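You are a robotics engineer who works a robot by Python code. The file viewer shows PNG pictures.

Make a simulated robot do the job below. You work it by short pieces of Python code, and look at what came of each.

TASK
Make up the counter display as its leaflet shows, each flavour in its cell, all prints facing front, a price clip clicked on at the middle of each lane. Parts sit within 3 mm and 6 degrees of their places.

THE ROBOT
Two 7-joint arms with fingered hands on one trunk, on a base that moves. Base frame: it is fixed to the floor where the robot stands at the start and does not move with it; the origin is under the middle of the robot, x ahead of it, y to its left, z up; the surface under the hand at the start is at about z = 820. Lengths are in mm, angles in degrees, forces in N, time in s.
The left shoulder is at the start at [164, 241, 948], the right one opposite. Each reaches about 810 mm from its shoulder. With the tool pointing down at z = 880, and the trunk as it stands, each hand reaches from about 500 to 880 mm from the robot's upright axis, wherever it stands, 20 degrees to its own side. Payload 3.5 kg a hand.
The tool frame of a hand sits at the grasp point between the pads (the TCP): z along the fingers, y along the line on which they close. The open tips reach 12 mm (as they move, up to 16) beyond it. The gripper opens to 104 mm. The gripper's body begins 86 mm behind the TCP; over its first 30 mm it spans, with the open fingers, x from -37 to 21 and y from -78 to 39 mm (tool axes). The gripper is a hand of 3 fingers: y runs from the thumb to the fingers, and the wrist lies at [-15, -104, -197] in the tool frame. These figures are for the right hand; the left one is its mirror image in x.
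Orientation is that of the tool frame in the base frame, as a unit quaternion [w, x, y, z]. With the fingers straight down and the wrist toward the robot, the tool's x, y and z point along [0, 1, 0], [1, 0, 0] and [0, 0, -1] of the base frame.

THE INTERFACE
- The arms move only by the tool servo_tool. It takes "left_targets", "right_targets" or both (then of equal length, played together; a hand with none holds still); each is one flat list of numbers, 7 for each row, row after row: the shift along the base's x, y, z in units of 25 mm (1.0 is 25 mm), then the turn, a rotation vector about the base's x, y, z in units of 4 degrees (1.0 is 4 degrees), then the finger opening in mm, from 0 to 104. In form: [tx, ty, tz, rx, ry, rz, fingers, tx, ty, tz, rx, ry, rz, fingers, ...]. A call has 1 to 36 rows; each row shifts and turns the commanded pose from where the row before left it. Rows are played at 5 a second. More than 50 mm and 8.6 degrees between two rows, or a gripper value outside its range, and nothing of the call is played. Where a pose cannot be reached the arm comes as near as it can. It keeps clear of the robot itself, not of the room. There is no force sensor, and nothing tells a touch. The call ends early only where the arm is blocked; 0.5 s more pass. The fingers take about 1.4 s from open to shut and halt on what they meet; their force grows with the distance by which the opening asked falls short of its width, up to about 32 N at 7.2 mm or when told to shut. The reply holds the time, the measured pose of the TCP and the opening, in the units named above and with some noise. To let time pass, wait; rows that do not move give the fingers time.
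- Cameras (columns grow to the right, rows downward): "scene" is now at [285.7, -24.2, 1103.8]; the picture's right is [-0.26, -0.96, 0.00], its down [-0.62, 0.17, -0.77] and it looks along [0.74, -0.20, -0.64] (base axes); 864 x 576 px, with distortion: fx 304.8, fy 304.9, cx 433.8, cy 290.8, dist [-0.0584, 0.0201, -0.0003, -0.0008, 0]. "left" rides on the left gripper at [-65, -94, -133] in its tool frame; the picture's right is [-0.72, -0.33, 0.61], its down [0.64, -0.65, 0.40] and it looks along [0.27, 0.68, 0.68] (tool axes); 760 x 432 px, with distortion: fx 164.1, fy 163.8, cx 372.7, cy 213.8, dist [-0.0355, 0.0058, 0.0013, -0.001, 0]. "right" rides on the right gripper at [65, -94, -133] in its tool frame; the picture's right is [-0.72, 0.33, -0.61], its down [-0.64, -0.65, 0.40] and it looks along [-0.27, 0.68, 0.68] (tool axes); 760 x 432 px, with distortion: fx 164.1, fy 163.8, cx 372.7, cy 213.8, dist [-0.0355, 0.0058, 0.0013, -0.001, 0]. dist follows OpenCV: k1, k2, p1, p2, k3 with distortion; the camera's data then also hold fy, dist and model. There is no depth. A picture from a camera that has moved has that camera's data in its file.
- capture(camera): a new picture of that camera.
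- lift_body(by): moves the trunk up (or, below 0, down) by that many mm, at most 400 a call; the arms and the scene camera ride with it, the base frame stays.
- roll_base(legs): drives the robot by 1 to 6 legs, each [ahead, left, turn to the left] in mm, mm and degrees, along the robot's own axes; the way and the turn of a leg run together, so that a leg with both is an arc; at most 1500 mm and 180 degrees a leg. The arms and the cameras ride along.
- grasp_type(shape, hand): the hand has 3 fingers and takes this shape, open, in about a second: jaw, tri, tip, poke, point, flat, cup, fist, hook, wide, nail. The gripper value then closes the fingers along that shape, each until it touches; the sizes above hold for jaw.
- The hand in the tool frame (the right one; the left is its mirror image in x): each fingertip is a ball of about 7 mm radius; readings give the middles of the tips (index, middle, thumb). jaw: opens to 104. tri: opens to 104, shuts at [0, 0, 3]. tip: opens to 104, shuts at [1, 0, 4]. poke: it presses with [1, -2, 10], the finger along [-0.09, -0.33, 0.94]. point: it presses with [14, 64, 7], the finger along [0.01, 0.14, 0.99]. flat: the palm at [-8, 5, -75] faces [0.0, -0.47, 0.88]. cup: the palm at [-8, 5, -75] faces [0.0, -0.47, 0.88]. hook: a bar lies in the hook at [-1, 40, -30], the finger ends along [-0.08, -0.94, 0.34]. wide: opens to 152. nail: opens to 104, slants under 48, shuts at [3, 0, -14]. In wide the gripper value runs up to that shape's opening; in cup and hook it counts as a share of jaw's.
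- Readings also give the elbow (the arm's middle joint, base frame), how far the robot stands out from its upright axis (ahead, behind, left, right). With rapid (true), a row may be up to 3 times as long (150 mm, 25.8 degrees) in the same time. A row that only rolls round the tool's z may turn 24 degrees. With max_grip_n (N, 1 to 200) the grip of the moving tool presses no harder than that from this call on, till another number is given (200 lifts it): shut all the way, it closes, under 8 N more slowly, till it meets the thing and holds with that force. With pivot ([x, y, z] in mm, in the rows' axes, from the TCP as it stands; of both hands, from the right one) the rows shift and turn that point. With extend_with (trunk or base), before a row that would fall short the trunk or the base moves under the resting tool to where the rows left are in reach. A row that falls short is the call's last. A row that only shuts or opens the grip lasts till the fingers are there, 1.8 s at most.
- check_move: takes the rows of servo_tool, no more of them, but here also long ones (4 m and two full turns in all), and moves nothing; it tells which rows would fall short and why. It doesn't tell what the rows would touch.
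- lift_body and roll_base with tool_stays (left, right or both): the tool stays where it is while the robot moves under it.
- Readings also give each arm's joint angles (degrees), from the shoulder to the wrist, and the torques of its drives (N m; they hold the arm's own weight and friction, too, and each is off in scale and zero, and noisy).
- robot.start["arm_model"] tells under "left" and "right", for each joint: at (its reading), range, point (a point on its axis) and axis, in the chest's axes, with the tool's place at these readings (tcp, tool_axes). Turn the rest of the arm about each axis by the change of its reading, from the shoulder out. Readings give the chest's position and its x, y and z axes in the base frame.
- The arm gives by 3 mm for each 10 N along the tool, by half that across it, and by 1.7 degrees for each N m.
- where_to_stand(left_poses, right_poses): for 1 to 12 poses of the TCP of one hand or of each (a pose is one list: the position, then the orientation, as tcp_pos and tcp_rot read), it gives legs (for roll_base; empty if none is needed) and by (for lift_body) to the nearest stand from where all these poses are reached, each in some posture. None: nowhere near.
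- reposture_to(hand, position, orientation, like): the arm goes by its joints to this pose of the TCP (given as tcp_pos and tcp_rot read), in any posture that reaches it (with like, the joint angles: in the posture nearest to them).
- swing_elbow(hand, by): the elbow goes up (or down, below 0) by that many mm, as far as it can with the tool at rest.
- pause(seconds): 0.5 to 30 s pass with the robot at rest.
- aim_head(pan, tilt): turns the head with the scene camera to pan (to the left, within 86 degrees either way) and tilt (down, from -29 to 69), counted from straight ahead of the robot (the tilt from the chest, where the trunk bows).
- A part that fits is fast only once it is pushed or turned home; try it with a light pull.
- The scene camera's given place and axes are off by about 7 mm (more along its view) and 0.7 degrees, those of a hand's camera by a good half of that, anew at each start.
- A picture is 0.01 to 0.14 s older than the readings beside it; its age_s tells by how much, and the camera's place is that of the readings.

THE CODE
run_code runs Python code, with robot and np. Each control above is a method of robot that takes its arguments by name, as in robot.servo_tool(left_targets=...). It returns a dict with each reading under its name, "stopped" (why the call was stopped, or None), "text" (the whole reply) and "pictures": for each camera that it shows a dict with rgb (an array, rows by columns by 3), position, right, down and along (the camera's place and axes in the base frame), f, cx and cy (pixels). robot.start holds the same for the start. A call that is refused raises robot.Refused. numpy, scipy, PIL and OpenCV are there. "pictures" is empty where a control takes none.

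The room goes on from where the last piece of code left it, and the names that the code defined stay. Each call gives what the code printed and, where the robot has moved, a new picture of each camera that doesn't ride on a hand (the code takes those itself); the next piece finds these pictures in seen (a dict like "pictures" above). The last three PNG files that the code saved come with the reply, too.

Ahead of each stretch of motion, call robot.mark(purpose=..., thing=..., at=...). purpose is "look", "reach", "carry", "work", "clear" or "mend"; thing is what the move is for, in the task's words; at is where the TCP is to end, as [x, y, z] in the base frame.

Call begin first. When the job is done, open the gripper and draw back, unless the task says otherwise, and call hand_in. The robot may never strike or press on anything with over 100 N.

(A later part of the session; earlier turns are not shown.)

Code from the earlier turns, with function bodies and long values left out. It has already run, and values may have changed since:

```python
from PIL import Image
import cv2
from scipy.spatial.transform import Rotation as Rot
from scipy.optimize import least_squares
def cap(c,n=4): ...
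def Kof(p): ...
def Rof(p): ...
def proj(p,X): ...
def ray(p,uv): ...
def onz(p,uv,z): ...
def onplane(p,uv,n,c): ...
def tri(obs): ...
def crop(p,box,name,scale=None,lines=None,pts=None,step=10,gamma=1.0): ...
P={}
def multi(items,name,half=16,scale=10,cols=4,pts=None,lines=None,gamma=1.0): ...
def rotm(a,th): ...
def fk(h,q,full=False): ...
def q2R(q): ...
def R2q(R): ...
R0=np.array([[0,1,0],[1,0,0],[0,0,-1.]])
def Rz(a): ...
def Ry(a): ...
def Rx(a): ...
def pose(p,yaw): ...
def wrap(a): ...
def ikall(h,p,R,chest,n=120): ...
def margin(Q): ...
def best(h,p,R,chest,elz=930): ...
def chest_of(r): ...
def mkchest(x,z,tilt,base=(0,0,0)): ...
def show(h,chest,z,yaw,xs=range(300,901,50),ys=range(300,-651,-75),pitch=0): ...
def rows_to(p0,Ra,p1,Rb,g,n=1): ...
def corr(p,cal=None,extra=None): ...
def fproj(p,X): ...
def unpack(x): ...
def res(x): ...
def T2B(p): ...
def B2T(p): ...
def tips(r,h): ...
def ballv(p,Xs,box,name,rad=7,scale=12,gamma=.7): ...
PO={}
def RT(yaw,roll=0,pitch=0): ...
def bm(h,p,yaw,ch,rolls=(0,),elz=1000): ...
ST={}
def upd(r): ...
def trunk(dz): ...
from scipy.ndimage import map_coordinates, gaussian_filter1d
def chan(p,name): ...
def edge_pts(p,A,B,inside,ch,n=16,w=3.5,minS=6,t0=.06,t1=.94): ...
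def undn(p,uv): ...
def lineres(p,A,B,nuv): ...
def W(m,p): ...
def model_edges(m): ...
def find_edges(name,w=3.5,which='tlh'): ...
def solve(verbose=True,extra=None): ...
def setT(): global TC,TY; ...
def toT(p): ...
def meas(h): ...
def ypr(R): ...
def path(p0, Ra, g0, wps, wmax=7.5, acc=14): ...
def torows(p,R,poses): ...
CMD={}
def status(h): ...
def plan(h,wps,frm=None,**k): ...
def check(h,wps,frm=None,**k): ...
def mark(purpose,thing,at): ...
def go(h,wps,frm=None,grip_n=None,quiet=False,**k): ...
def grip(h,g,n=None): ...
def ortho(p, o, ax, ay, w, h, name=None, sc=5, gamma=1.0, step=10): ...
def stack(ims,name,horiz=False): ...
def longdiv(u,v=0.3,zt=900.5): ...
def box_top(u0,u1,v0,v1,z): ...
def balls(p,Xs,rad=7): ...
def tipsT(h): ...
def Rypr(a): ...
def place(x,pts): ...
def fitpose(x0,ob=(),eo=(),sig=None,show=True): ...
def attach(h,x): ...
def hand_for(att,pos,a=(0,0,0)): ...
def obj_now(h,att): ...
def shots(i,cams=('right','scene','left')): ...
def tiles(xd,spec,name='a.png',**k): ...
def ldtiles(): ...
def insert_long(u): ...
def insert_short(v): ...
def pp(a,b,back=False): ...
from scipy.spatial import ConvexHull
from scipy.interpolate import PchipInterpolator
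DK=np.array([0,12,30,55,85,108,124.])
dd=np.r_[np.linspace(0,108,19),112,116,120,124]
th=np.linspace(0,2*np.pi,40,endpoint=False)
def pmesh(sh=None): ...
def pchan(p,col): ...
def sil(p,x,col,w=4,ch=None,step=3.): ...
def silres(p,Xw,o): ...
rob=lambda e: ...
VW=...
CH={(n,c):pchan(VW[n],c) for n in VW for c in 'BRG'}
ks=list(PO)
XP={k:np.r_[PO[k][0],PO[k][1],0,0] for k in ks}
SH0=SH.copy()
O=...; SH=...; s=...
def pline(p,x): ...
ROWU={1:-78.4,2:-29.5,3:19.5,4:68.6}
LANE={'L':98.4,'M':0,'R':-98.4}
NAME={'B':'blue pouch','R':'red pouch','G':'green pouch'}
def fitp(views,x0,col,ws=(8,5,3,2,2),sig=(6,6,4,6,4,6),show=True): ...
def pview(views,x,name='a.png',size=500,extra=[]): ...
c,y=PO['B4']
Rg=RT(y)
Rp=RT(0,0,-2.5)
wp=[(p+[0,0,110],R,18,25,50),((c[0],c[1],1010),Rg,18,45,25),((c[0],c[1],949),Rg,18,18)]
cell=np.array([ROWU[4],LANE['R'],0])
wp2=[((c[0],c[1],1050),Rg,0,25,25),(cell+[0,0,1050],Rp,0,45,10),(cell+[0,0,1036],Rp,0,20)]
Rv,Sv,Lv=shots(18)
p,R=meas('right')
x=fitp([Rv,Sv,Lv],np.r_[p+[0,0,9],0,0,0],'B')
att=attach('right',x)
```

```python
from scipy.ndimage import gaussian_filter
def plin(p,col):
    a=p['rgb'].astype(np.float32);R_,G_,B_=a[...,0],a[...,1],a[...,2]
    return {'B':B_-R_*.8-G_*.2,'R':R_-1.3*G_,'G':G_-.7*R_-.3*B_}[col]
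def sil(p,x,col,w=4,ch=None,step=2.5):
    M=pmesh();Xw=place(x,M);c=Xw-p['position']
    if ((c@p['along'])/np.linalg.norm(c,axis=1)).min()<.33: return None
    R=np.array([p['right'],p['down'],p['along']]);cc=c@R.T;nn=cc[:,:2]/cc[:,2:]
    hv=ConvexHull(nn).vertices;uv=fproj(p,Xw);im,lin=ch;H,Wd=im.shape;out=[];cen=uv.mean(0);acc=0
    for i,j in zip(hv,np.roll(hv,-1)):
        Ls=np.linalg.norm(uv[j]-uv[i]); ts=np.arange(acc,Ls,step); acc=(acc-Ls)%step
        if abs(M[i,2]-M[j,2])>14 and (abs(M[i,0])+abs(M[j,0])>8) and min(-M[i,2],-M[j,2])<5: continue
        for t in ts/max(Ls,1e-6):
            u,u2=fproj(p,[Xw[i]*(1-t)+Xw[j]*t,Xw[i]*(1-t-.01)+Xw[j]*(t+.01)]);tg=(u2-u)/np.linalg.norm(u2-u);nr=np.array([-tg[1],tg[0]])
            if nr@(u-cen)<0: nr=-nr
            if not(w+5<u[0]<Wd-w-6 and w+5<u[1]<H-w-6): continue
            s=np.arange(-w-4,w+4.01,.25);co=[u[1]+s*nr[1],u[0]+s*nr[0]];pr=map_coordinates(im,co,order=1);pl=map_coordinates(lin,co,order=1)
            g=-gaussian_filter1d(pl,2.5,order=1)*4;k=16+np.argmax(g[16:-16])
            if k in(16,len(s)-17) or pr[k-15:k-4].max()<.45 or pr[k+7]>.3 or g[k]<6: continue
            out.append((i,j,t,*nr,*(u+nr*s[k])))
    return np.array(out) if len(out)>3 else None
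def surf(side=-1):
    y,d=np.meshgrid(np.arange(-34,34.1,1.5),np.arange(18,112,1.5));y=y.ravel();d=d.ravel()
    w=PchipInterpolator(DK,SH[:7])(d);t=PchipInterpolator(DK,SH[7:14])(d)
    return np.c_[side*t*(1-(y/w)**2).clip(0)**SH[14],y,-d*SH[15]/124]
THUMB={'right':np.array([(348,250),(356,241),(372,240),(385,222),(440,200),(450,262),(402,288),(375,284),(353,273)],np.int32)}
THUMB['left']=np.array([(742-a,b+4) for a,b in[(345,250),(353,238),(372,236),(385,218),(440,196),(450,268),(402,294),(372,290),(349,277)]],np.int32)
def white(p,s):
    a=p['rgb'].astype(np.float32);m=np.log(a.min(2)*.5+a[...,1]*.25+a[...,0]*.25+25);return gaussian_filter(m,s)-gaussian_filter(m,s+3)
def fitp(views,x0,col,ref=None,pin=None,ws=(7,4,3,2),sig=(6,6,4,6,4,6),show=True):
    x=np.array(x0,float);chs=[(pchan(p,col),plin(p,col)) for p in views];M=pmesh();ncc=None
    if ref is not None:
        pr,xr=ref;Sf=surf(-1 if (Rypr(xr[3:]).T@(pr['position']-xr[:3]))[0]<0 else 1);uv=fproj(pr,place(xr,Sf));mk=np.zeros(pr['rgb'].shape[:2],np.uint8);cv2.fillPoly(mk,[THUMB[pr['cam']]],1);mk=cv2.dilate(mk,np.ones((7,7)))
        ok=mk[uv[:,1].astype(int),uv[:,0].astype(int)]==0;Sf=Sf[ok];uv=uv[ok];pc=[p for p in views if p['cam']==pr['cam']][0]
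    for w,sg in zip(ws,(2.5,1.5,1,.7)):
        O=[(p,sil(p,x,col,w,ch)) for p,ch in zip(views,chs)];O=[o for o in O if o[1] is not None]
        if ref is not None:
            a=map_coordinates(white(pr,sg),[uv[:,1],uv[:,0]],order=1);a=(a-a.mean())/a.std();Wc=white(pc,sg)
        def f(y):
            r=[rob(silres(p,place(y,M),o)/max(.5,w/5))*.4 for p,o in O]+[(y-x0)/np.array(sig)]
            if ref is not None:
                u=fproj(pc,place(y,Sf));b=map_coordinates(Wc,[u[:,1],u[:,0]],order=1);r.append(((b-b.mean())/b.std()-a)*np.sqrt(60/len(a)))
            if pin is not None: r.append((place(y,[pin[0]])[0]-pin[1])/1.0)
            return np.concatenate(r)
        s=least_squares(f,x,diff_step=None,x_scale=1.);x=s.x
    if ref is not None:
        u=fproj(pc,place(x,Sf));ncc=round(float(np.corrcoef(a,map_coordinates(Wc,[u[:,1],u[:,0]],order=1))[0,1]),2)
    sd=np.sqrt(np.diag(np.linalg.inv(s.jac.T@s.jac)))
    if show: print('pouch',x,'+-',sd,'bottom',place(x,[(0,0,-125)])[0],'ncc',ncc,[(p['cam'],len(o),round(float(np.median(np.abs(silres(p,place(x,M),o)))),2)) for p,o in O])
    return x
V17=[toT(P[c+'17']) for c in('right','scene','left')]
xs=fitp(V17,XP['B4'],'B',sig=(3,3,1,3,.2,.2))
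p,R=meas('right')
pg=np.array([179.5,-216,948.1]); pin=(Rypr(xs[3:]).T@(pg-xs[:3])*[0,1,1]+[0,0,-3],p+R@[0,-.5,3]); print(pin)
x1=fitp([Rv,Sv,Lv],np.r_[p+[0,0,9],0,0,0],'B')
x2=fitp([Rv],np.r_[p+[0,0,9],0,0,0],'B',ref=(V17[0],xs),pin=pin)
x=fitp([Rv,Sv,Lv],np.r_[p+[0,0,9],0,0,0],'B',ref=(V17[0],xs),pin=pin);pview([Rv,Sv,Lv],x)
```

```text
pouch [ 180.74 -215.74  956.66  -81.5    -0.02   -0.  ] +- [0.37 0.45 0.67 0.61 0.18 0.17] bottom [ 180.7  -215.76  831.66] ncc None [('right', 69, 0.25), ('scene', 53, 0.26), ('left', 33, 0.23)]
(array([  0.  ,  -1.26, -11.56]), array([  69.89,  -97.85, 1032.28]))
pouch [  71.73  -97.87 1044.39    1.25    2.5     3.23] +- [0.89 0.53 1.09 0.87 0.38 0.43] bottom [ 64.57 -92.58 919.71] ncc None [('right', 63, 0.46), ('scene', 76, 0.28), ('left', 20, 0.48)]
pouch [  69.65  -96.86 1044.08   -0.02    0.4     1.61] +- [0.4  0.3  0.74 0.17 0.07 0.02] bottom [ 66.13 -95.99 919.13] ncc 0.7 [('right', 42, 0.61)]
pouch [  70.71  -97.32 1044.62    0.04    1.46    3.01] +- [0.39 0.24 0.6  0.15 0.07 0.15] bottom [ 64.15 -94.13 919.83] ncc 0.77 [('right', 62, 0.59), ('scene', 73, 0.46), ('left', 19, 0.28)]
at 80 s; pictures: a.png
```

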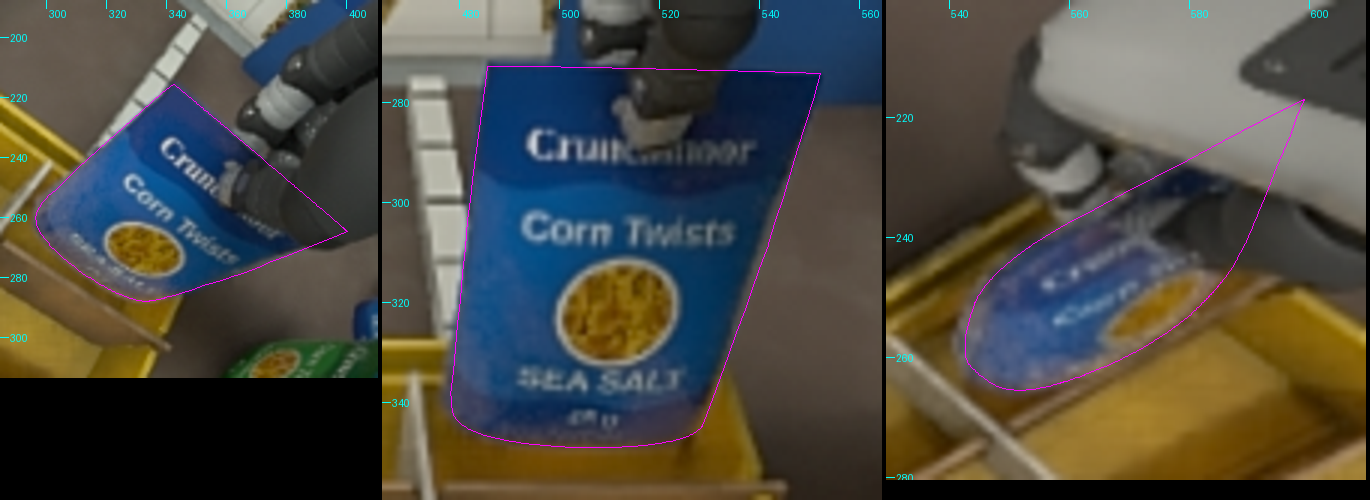

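```python
def white(p,s):
    a=p['rgb'].astype(np.float64);m=np.log(a.min(2)*.5+a[...,1]*.25+a[...,0]*.25+25);return gaussian_filter(m,s)-gaussian_filter(m,s+3)
x2=fitp([Rv],np.r_[p+[0,0,9],0,0,0],'B',ref=(V17[0],xs),pin=pin)
x=fitp([Rv,Sv,Lv],np.r_[p+[0,0,9],0,0,0],'B',ref=(V17[0],xs),pin=pin);pview([Rv,Sv,Lv],x)
att=attach('right',x);print(att[0])
```

```text
pouch [  71.34  -97.7  1044.46    1.02    2.01    3.64] +- [0.64 0.43 0.76 0.7  0.4  0.43] bottom [ 63.32 -93.47 919.79] ncc 0.79 [('right', 62, 0.31)]
pouch [  71.06  -97.7  1044.85    1.25    2.22    3.33] +- [0.54 0.37 0.63 0.6  0.32 0.34] bottom [ 63.7  -93.02 920.15] ncc 0.78 [('right', 63, 0.43), ('scene', 75, 0.46), ('left', 18, 0.49)]
[ 0.2   1.22 -9.5 ]
at 80 s; pictures: a.png
```

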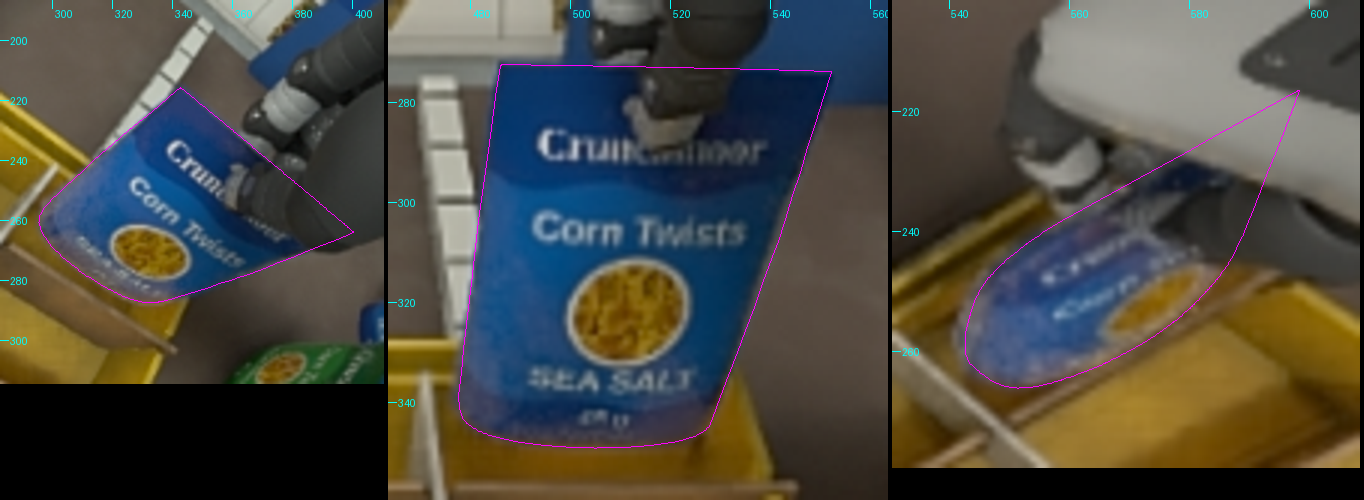

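```python
def lower(h,att,cell,k,yaw=0,zt=961.5):
    a=(yaw,0,0);z0=obj_now(h,att)[2]
    mark('carry',NAME[k[0]],hand_for(att,(cell[0],cell[1],zt),a)[0])
    go(h,[(*hand_for(att,(cell[0],cell[1],z0-8),a),0,10,4),(*hand_for(att,(cell[0],cell[1],zt+15),a),0,22,4),(*hand_for(att,(cell[0],cell[1],zt),a),0,8)])
    x=obj_now(h,att);print('expected',x);return x
xe=lower('right',att,cell,'B4')
Rv,Sv,Lv=shots(19)
x=fitp([Rv,Sv,Lv],xe,'B',ref=(V17[0],xs),sig=(2,2,2,2,2,2),ws=(3,2,2,2));pview([Rv,Sv,Lv],x)
```

```text
right T [  68.7  -101.11  951.7 ] ypr [-1.35 -1.98 -5.69] w 0.2 q [ 127.   32. -113.  128.   58.  -77.  103.] elb [ -86. -369. 1228.] t 81.7
expected [  68.98 -100.58  961.27   -0.14   -0.07    0.18]
pouch [ 68.01 -98.92 960.04  -1.7   -0.48   0.42] +- [1.05 0.56 1.16 0.72 0.67 0.66] bottom [ 67.06 -99.94 835.05] ncc 0.51 [('right', 42, 0.28), ('scene', 30, 0.27)]
at 82 s; pictures: scene, a.png
```

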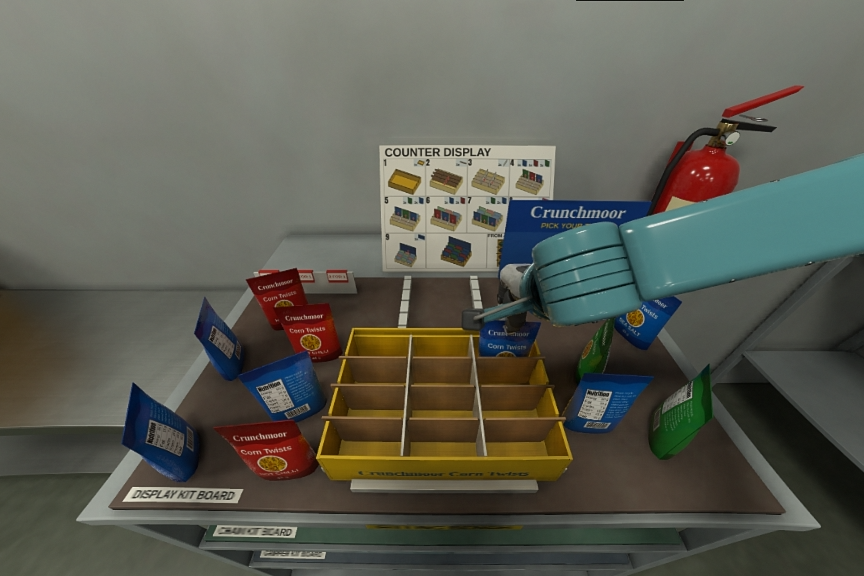

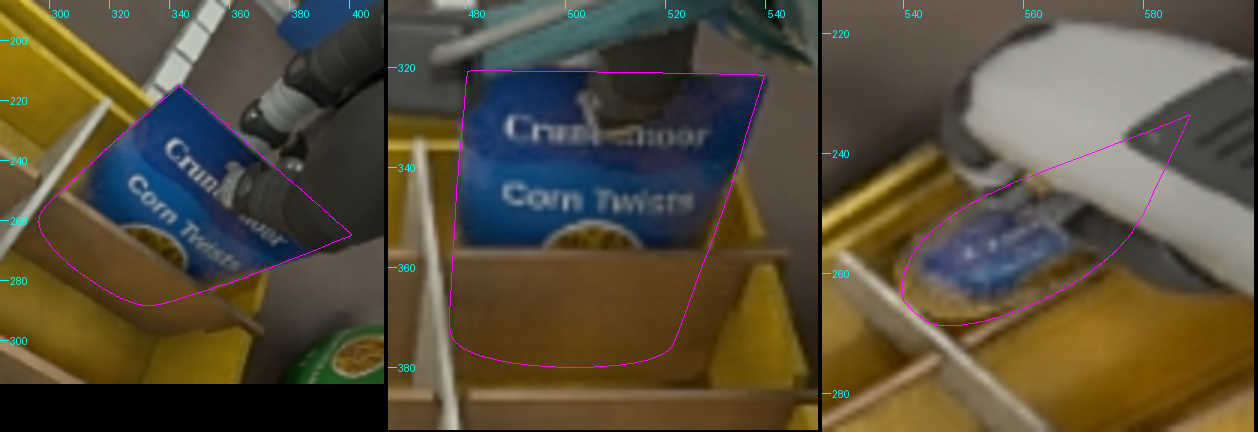

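```python
p,R=CMD['right']
c,y=PO['G1'];Rg=RT(y,0,-10);g=np.r_[c[:2],949]+Rz(y)@[-2.5,12,0];print(g)
wp=[(p+[0,0,55],R,15,25,22),(g+[-12,0,55],Rg,14,45,18),(g+[-3,0,25],Rg,14,18)]
cell=np.array([ROWU[4],LANE['L'],0]);Rp=RT(0,0,-5)
wp2=[(g+[-10,0,105],Rg,0,22,25),(np.array([190,-50,1054]),Rp,0,45,60),(cell+[0,12,1050],Rp,0,45,10),(cell+[0,12,1036],Rp,0,20)]
if check('right',wp+[(g,Rg,14,18)]+wp2+[(cell+[0,12,953],Rp,0,20)],frm=(p,R)):
    mark('clear','blue pouch',p+[0,0,55])
    grip('right',14)
    mark('reach','green pouch',wp[-1][0])
    go('right',wp,frm=(p,R))
    Rv,Sv,Lv=shots(20)
    xs=fitp([Rv,Sv,Lv],XP['G1'],'G',sig=(3,3,1,3,.2,.2));pview([Rv,Sv,Lv],xs)
    crop(Rv,(300,150,480,300),'b.png',scale=6,lines=[[(330,-140,z),(330,-420,z)] for z in(980,1000,1032)]+balls(Rv,tipsT('right')))
    x=fitp([Sv,Lv],np.r_[68.6,-98.4,961.5,0,0,0],'B',sig=(3,3,2,3,.2,.2),ws=(3,2,2,2));pview([Sv,Lv],x,'c.png')
```

```text
[ 275.63 -313.06  949.  ]
34 rows: every row is in reach
right T [  68.71 -101.21  951.3 ] ypr [-1.35 -1.98 -5.69] w 15.7 q [ 127.   32. -113.  128.   58.  -77.  103.] elb [ -86. -369. 1228.] t 83.0
  tips [[6.2, 13.3, 4.2], [-11.2, 14.2, 5.0], [-0.2, -14.7, 3.0]]
right T [ 273.99 -314.41  976.  ] ypr [12.73  0.08 -9.91] w 16.1 q [ 117.   49. -110.   74.   90.  -39.   16.] elb [-120. -446. 1171.] t 85.9
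pouch [ 281.01 -324.4   957.5    14.87   -0.      0.06] +- [0.65 0.4  0.74 0.78 0.19 0.18] bottom [ 280.89 -324.44  832.5 ] ncc None [('right', 63, 0.23), ('scene', 52, 0.28), ('left', 25, 0.51)]
pouch [  69.04 -100.19  961.59   -2.53    0.02   -0.01] +- [1.56 0.66 1.57 1.16 0.2  0.2 ] bottom [  69.05 -100.15  836.59] ncc None [('scene', 52, 0.25)]
at 86 s; pictures: scene, a.png, b.png, c.png
```

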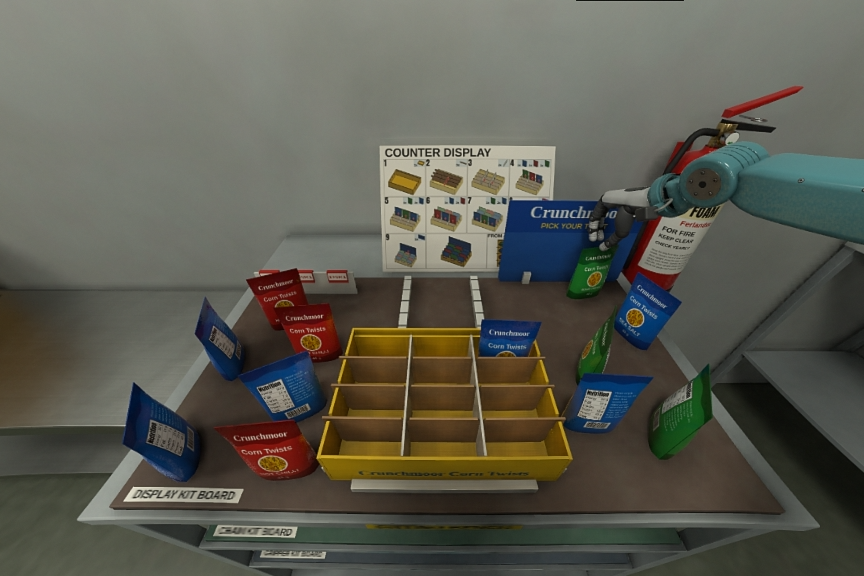

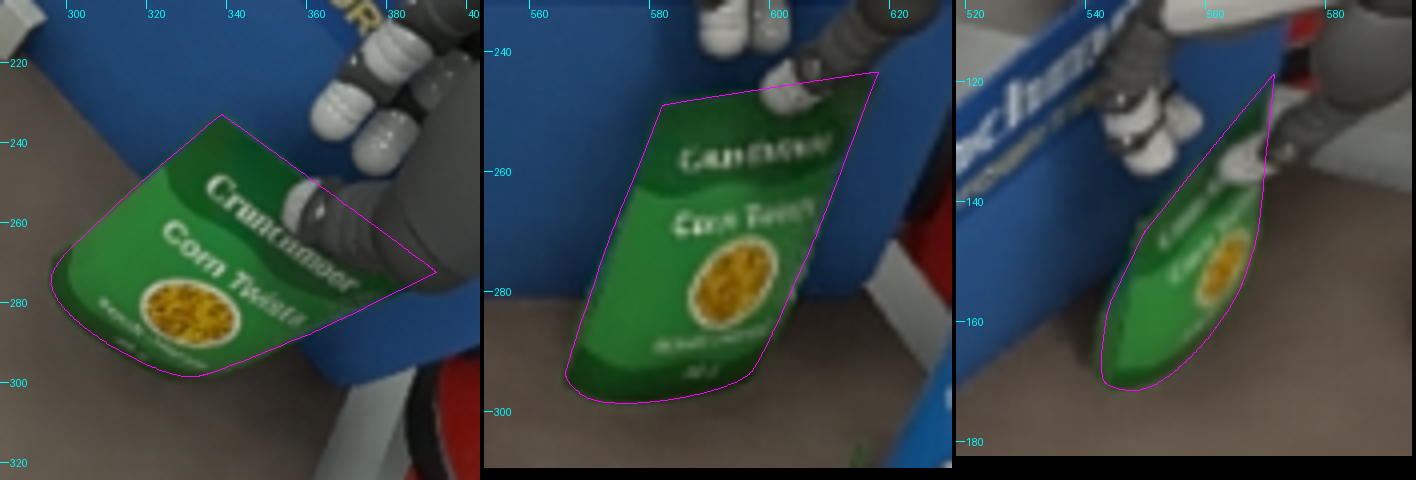

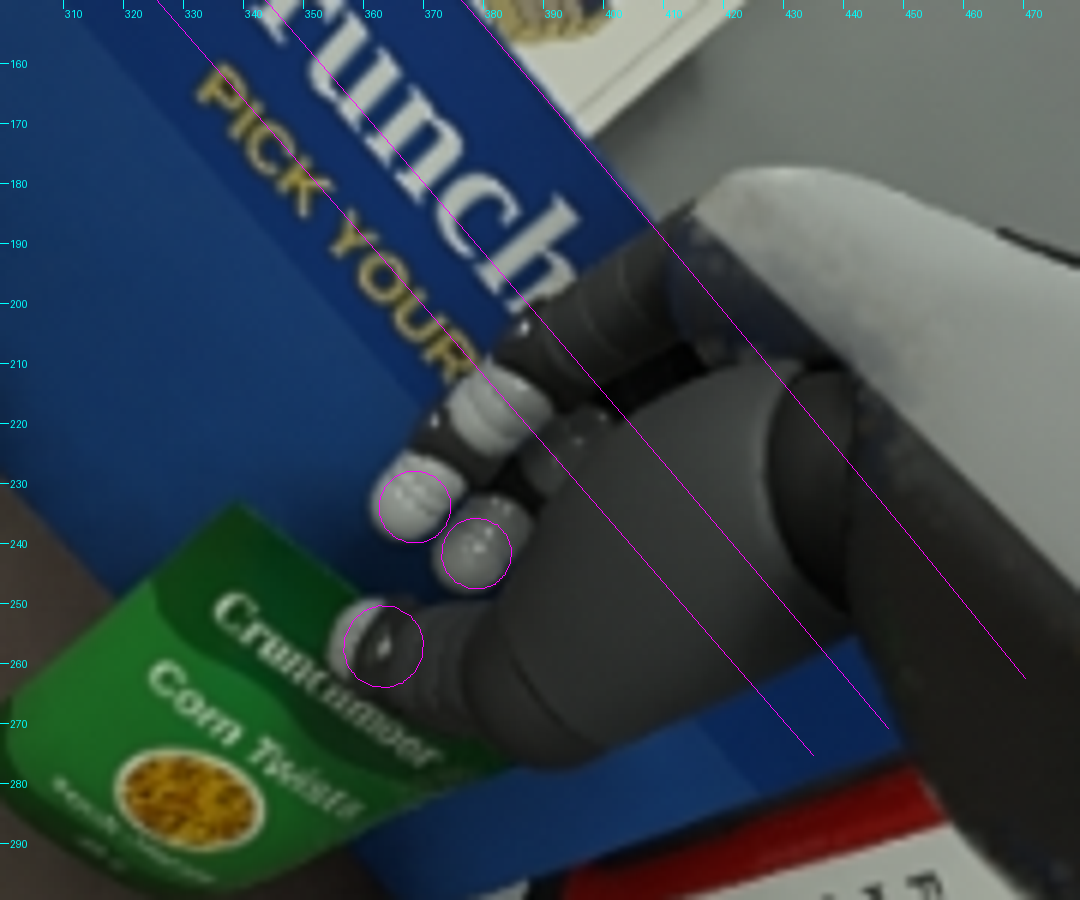

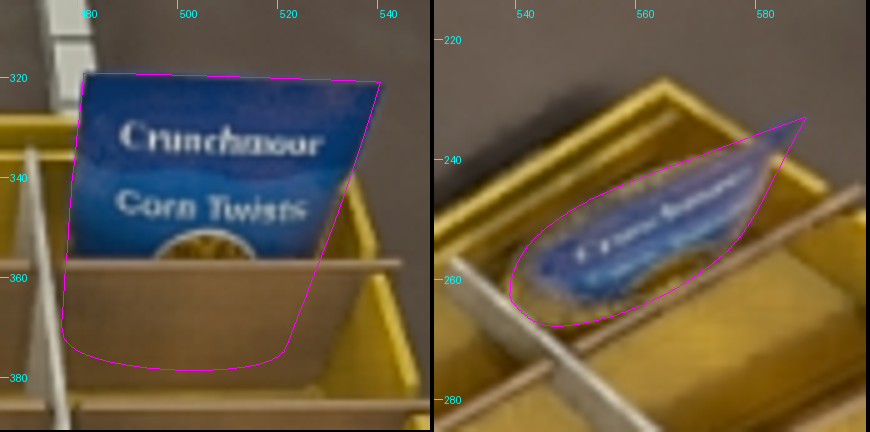

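```python
REF=(Rv,xs)
def pinch(h,xs,n=20):
    p,R=meas(h); grip(h,0,n); return Rypr(xs[3:]).T@(p+R@[0,0,3]-xs[:3])*[0,1,1]
def inhand(h,i,k,ref,lp,yaw=0,cams=None,pitch_in=5):
    V=shots(i,cams or (h,'scene','left' if h=='right' else 'right'))
    p,R=meas(h);pin=(lp,p+R@[0,-.5,3]);Ro=R@R0.T@Ry(pitch_in)@Rz(yaw)
    a=Rot.from_matrix(Ro).as_euler('ZXY',degrees=True)
    x=fitp(V,np.r_[pin[1]-Ro@lp,a],k[0],ref=ref,pin=pin);pview(V,x)
    att=attach(h,x);print('in hand',att[0],Rot.from_matrix(R0@att[1]).as_euler('ZXY',degrees=True));return x,att
go('right',[(g,Rg,14,15)])
lp=pinch('right',xs)
mark('carry','green pouch',wp2[-1][0])
go('right',wp2,frm=CMD['right'])
x,att=inhand('right',21,'G1',REF,lp)
```

```text
right T [ 276.72 -313.72  947.9 ] ypr [ 13.29   0.01 -10.24] w 15.5 q [ 114.   49. -110.   74.   88.  -35.   17.] elb [-121. -442. 1157.] t 86.9
right T [ 276.51 -313.65  947.6 ] ypr [ 13.28  -0.15 -10.23] w 0.0 q [ 114.   49. -110.   75.   88.  -36.   17.] elb [-121. -442. 1157.] t 88.4
  tips [[5.3, 5.1, 3.2], [-10.2, 4.3, 4.3], [0.4, -6.6, 2.5]]
right T [  68.28  111.6  1034.2 ] ypr [ 0.13  0.01 -4.88] w 0.0 q [131.  -5. -99.  92.  77. -82.  98.] elb [ -73. -181. 1262.] t 92.4
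pouch [  66.81   98.06 1043.04   -2.88    1.73    2.17] +- [0.54 0.39 0.55 0.56 0.34 0.37] bottom [ 62.27 102.06 918.18] ncc 0.91 [('right', 56, 0.52), ('scene', 55, 0.29)]
in hand [-13.54  -0.75  -8.93] [-3.14  1.46  7.04]
at 92 s; pictures: scene, a.png
```

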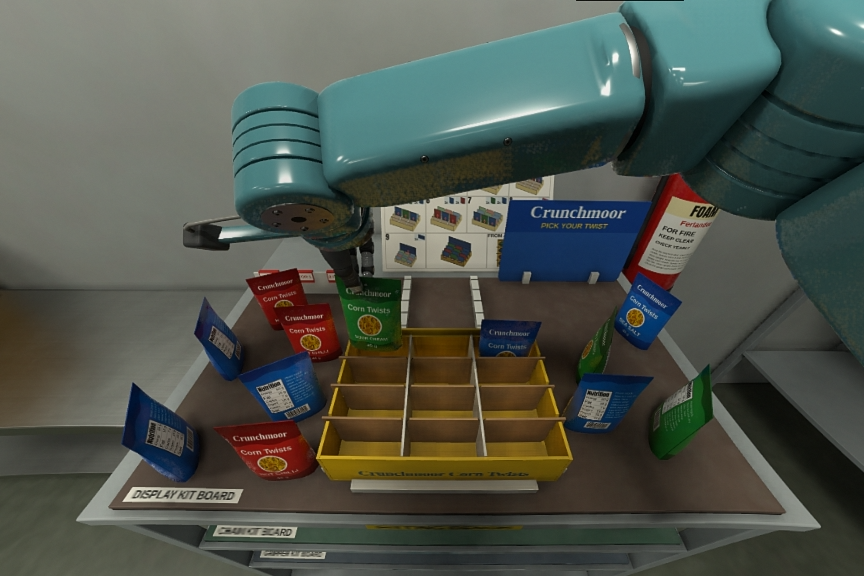

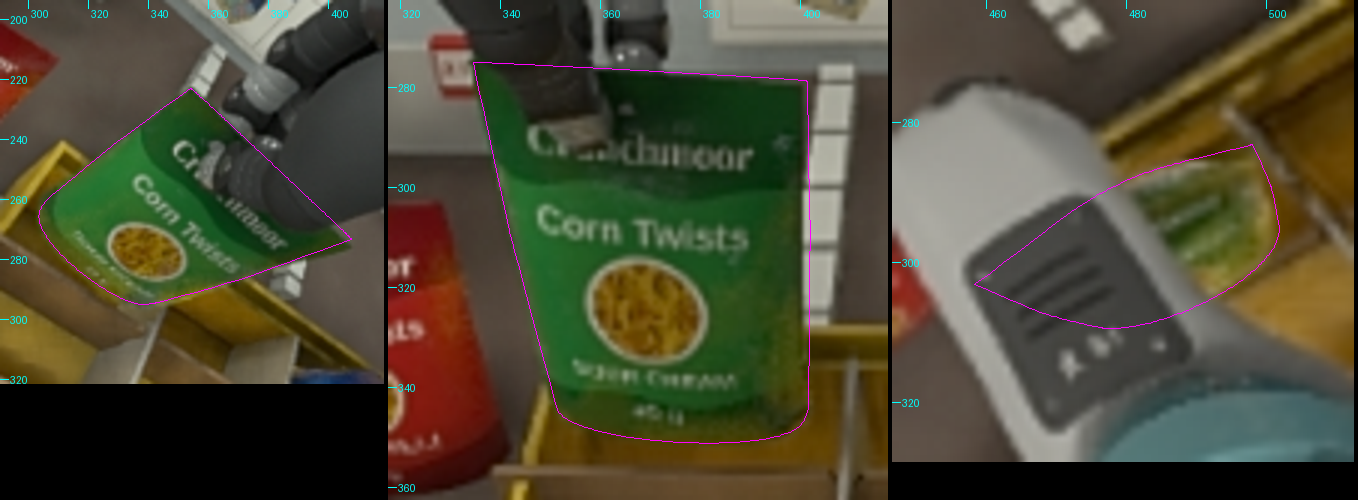

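```python
def lower(h,att,cell,k,yaw=0,zt=961.3):
    a=(yaw,0,0);z0=obj_now(h,att)[2]
    mark('carry',NAME[k[0]],hand_for(att,(cell[0],cell[1],zt),a)[0])
    go(h,[(*hand_for(att,(cell[0],cell[1],z0-8),a),0,10,4),(*hand_for(att,(cell[0],cell[1],zt+9),a),0,22)],quiet=True)
    print('above',obj_now(h,att))
    go(h,[(*hand_for(att,(cell[0],cell[1],zt),a),0,6)])
    x=obj_now(h,att);print('down',x);return x
xe=lower('right',att,cell,'G1')
bx=B2T([*ST['robot x, y, heading'][:2],0]);BASE=(bx[0],bx[1],0);print(BASE)
JOBS=[('left','R3',4,'M'),('right','G2',3,'M'),('left','B2',3,'L'),('right','B5',3,'R'),('left','R2',2,'L'),('left','B3',2,'M'),('left','R1',2,'R'),('right','G3',1,'M'),('left','B1',1,'L'),('right','B6',1,'R')]
for dz in (168,260,330,380,430):
    ch=mkchest(*trunk(dz),base=BASE);print(dz)
    print('   ',[(k,*[int(best(h,[*PO[k][0][:2],z],RT(PO[k][1]),ch,1000)[0]) for z in(949,1090)],*[int(best(h,[ROWU[r],LANE[l],z],RT(0,0,-6),ch,1000)[0]) for z in(953,1090)]) for h,k,r,l in JOBS])
```

```text
above [ 68.32  97.09 970.14   0.02   0.27   0.  ]
right T [ 68.75 111.87 952.1 ] ypr [ 3.01 -1.97 -6.9 ] w 0.0 q [110.  -5. -94.  96.  54. -92.  97.] elb [ -39. -182. 1160.] t 94.9
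down [ 67.63  98.57 961.34   0.07  -0.15   0.04]
(np.float64(-431.28149273983456), np.float64(8.15163529616674), 0)
168
    [('R3', 39, 33, 30, 31), ('G2', 14, 5, 19, 27), ('B2', 45, 30, 7, 17), ('B5', 24, 18, 6, 15), ('R2', 24, 31, 0, 9), ('B3', 26, 13, 14, 23), ('R1', -99, -2, 14, 17), ('G3', 18, 28, 4, 14), ('B1', 17, 27, -99, 2), ('B6', 19, 7, -99, 0)]
260
    [('R3', 47, 41, 34, 35), ('G2', 17, 10, 28, 27), ('B2', 51, 38, 18, 17), ('B5', 32, 24, 16, 15), ('R2', 35, 35, 8, 7), ('B3', 29, 19, 22, 21), ('R1', -99, -99, 16, 17), ('G3', 27, 28, 12, 11), ('B1', 25, 26, 0, 0), ('B6', 23, 13, -1, -2)]
330
    [('R3', 55, 46, 34, 35), ('G2', 19, 12, 36, 32), ('B2', 50, 43, 30, 22), ('B5', 39, 30, 28, 21), ('R2', 48, 42, 20, 12), ('B3', 29, 21, 31, 25), ('R1', 5, -3, 18, 17), ('G3', 39, 32, 22, 14), ('B1', 36, 30, 11, 2), ('B6', 24, 16, 10, 1)]
380
    [('R3', 54, 49, 33, 35), ('G2', 21, 15, 36, 34), ('B2', 41, 47, 36, 23), ('B5', 43, 32, 34, 22), ('R2', 54, 43, 26, 13), ('B3', 31, 24, 31, 27), ('R1', 12, -2, 18, 17), ('G3', 44, 33, 26, 16), ('B1', 42, 30, 18, 4), ('B6', 26, 20, 17, 2)]
430
    [('R3', 45, 52, 31, 35), ('G2', 24, 17, 37, 36), ('B2', 23, 51, 43, 26), ('B5', 34, 35, 42, 25), ('R2', 59, 45, 34, 16), ('B3', 31, 28, 33, 29), ('R1', 20, 1, 17, 18), ('G3', 52, 36, 31, 19), ('B1', 49, 33, 26, 8), ('B6', 27, 22, 25, 6)]
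at 95 s; pictures: scene
```

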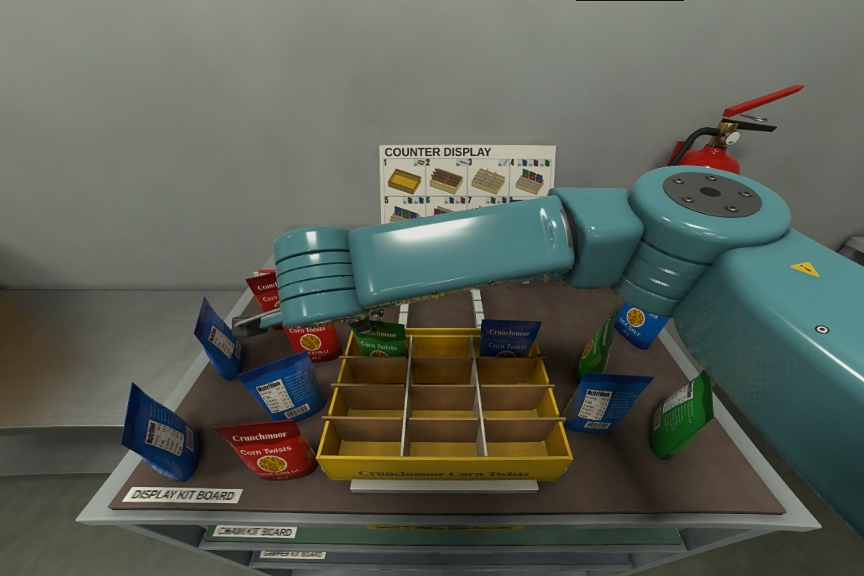

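```python
p,R=CMD['right']
c,y=PO['G2']
wp=[(p+[0,0,65],R,16,25,25),((c[0],c[1],1010),RT(-100),18,45)]
if check('right',wp,frm=(p,R)):
    mark('clear','green pouch',p+[0,0,55])
    grip('right',14)
    mark('reach','green pouch',wp[-1][0])
    go('right',wp,frm=(p,R))
    Rv,Sv,Lv=shots(22)
    x=fitp([Sv,Lv,Rv],np.r_[68.6,98.4,961.5,0,0,0],'G',sig=(3,3,1,3,.2,.2),ws=(3,2,2,2));pview([Sv,Lv,Rv],x,'c.png')
    mark('reach','stand for the front rows',wp[-1][0])
    r=upd(robot.lift_body(by=230,tool_stays='both'));print(r['text'])
```

```text
18 rows: every row is in reach
right T [ 68.55 111.84 952.4 ] ypr [ 3.01 -1.97 -6.9 ] w 15.3 q [110.  -4. -94.  96.  54. -92.  97.] elb [ -39. -182. 1160.] t 96.3
  tips [[5.5, 15.0, 4.1], [-11.3, 14.4, 3.2], [-0.4, -14.9, 3.2]]
right T [  69.23 -255.04 1009.4 ] ypr [-99.83  -0.32  -0.17] w 18.9 q [ 140.   28. -126.   98.  106. -106.  154.] elb [-106. -354. 1283.] t 100.4
pouch [ 71.65  98.69 961.54  -1.37   0.03  -0.02] +- [1.12 0.7  0.91 2.46 0.2  0.2 ] bottom [ 71.69  98.75 836.54] ncc None [('scene', 29, 0.52), ('left', 13, 0.7)]
clock: 104.3
left_tcp_pos: [591.2, -97.0, 1329.8]
left_tcp_rot: [-0.002, 0.755, 0.656, -0.001]
left_gripper_width: 103.6
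left_shape: jaw
left_fingertips: [[-6.3, 57.7, 2.8], [10.9, 58.8, 4.0], [-0.2, -58.7, 2.4]]
left_joint angles: [99.2, 25.3, -65.7, 90.7, 62.8, -99.7, 57.2]
left_joint torques: [14.41, 0.16, 5.85, 0.21, -0.44, 0.35, 0.16]
left_elbow: [404.3, 166.3, 1397.4]
right_tcp_pos: [499.7, -460.7, 1008.6]
right_tcp_rot: [0.002, 0.988, -0.154, -0.004]
right_gripper_width: 18.9
right_shape: jaw
right_fingertips: [[5.3, 16.3, 4.0], [-10.7, 16.4, 3.1], [-0.1, -17.1, 3.0]]
right_joint angles: [100.5, 15.3, -136.7, 75.0, 94.9, -83.7, 155.0]
right_joint torques: [15.65, 0.79, 3.68, -1.81, -0.36, -0.58, 0.12]
right_elbow: [329.2, -477.8, 1373.3]
trunk travel left (down, up): [-449.0, 305.0]
robot x, y, heading: [40.1, -131.5, -8.0]
stands out: [612.0, 240.0, 419.0, 377.0]
chest position: [57.8, -135.1, 1353.5]
chest axes: [[0.9895, -0.1391, -0.0398], [0.1393, 0.9903, 0.0], [0.0394, -0.0055, 0.9992]]
head pan, tilt: [0.0, 40.0]
at 104 s; pictures: scene, c.png
```

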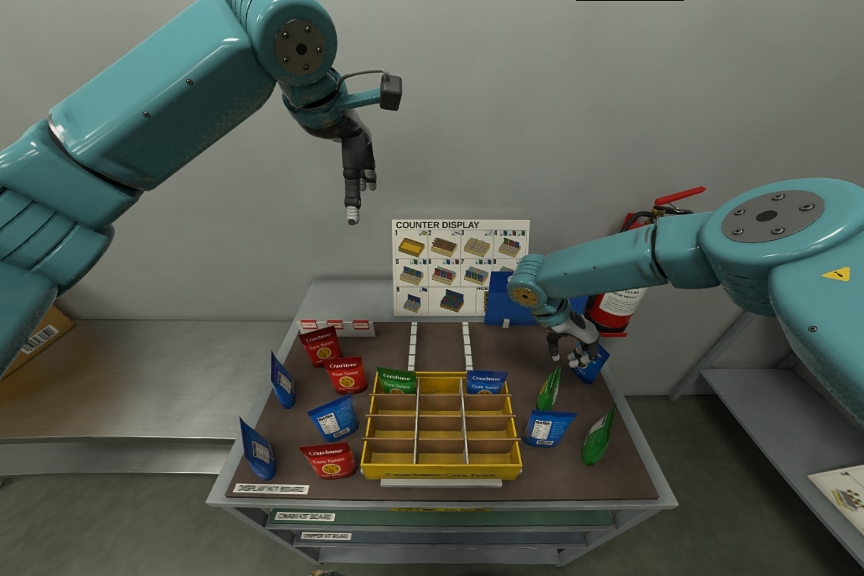

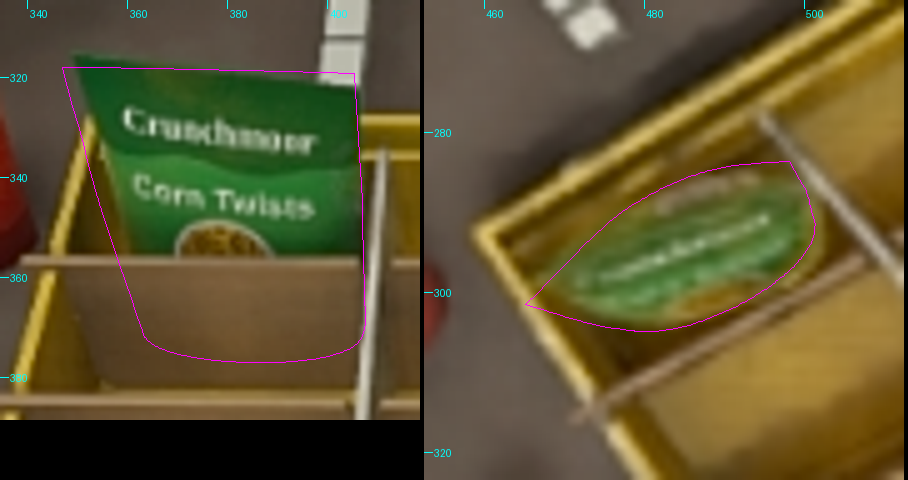

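```python
BASEcam=shots(23);Rv,Sv,Lv=BASEcam
V22=[toT(P[c+'22']) for c in('scene','left','right')]
x=fitp(V22+[Sv,Lv],np.r_[68.6,98,961.5,-9,0,0],'G',sig=(3,3,1,4,.2,.2),ws=(3,2,2,2))
ims=[ortho(p,(0,0,961.5),(0,1,0),(1,0,0),(160,-160),(30,110),sc=4.5) for p in (V22[0],V22[1],Sv,Lv)]
stack(ims,'a.png')
```

```text
pouch [ 71.71  97.44 961.7   -9.91  -0.01  -0.  ] +- [0.84 0.57 0.85 0.9  0.2  0.2 ] bottom [ 71.71  97.42 836.7 ] ncc None [('scene', 52, 0.26), ('left', 12, 0.89), ('scene', 35, 0.23), ('left', 12, 0.77)]
at 104 s; pictures: a.png
```

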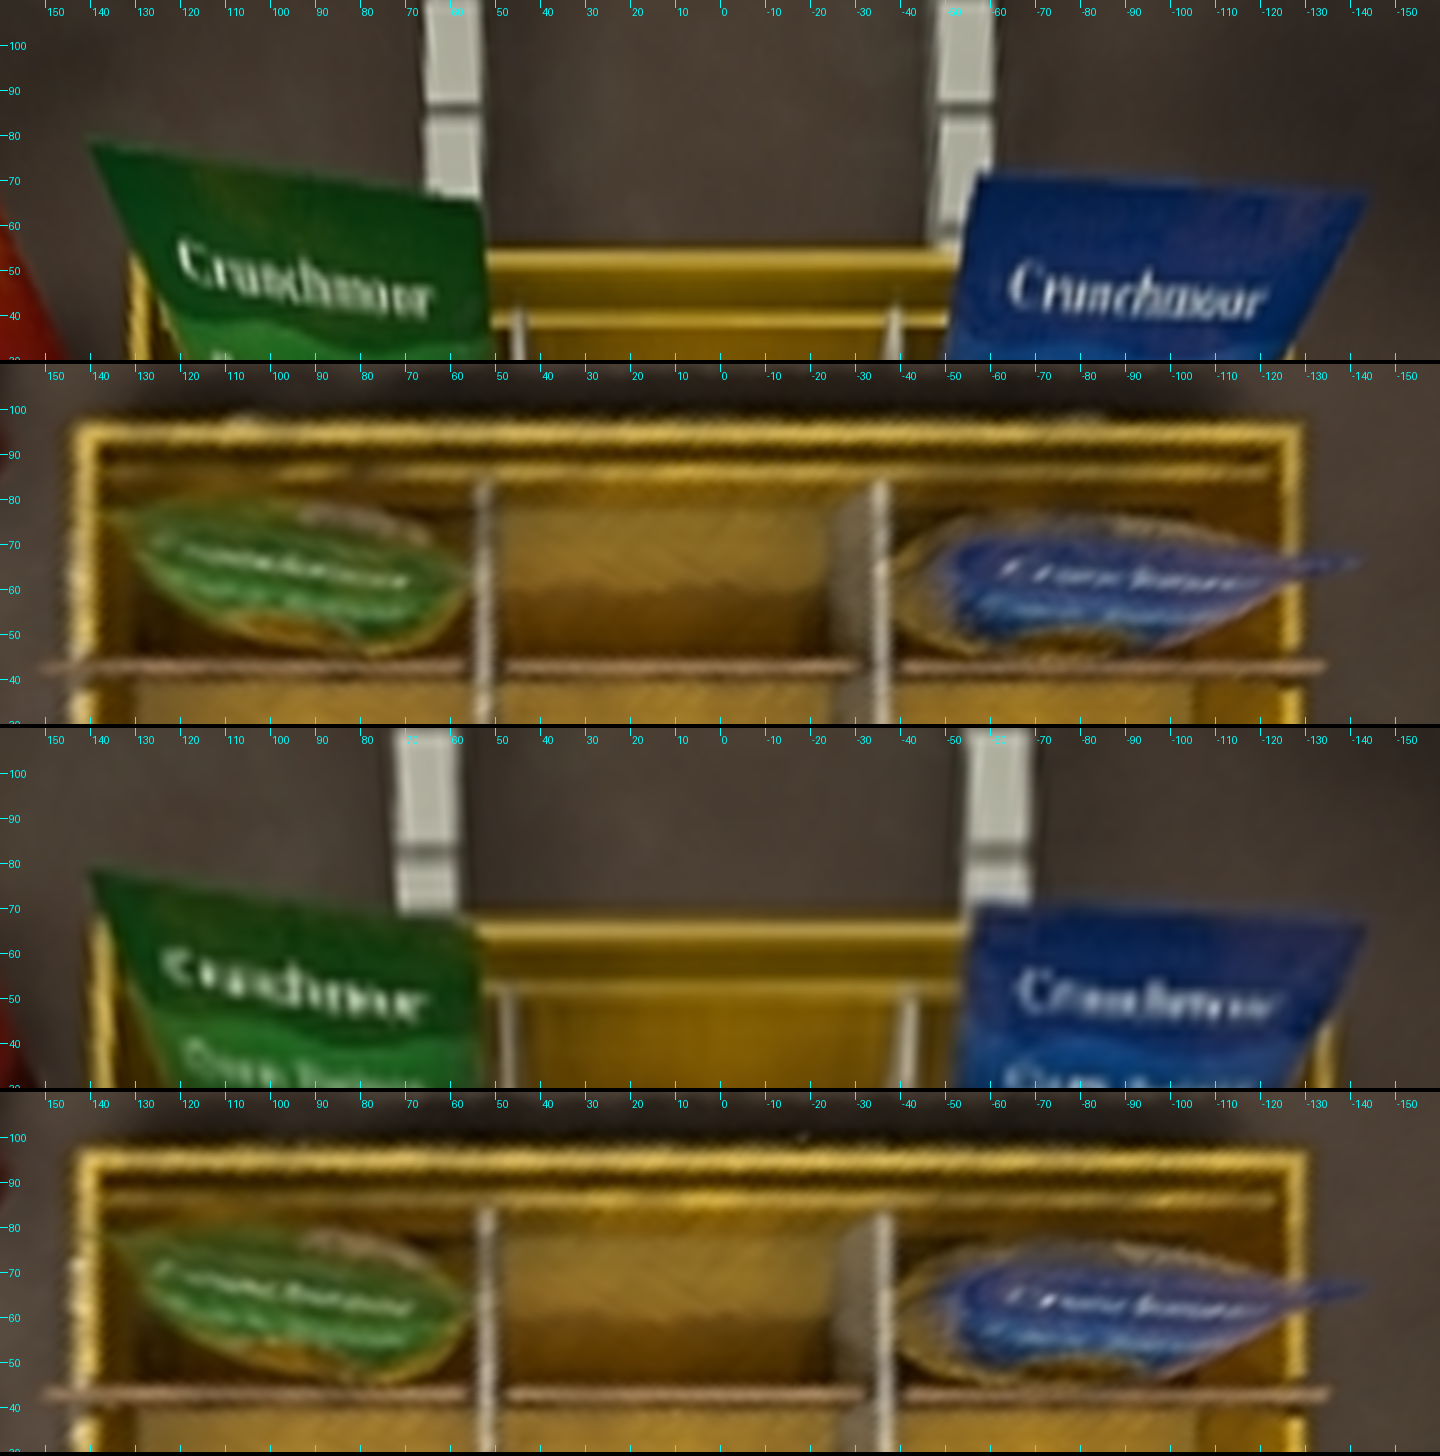

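```python
Rg=RT(-9.3,0,-5);g=np.array([72,97.2,953.])
wp=[(g+[0,0,70],Rg,18,45,30),(g,Rg,18,16)]
if check('left',wp):
    mark('mend','green pouch',g)
    go('left',wp);print(ST['left_fingertips'])
    Lv,Sv,Rv=shots(24,('left','scene','right'))
    xs=fitp([Lv,Sv,Rv],np.r_[72,97.2,961.5,-9.3,0,0],'G',sig=(2,2,1,2,.2,.2),ws=(3,2,2,2));pview([Lv,Sv,Rv],xs)
    crop(Lv,(290,180,470,340),'b.png',scale=6,lines=pline(Lv,xs)+balls(Lv,tipsT('left'))+box_top(-105,105,151,-151,906.5)+box_top(42.5,45.5,158,-158,906.3))
```

```text
14 rows: every row is in reach
left T [ 71.22  97.88 955.  ] ypr [-9.07  0.2  -5.13] w 16.9 q [ 58.  31. -87.  98.  18. -63.  74.] elb [-166.  376. 1202.] t 107.5
[[-6.0, 15.8, 4.3], [10.8, 15.9, 4.1], [0.7, -17.0, 2.7]]
pouch [ 72.38  98.04 961.29  -9.47   0.01  -0.01] +- [0.96 0.41 0.91 1.23 0.2  0.2 ] bottom [ 72.4   98.05 836.29] ncc None [('left', 37, 0.25), ('scene', 13, 0.25)]
at 108 s; pictures: scene, a.png, b.png
```

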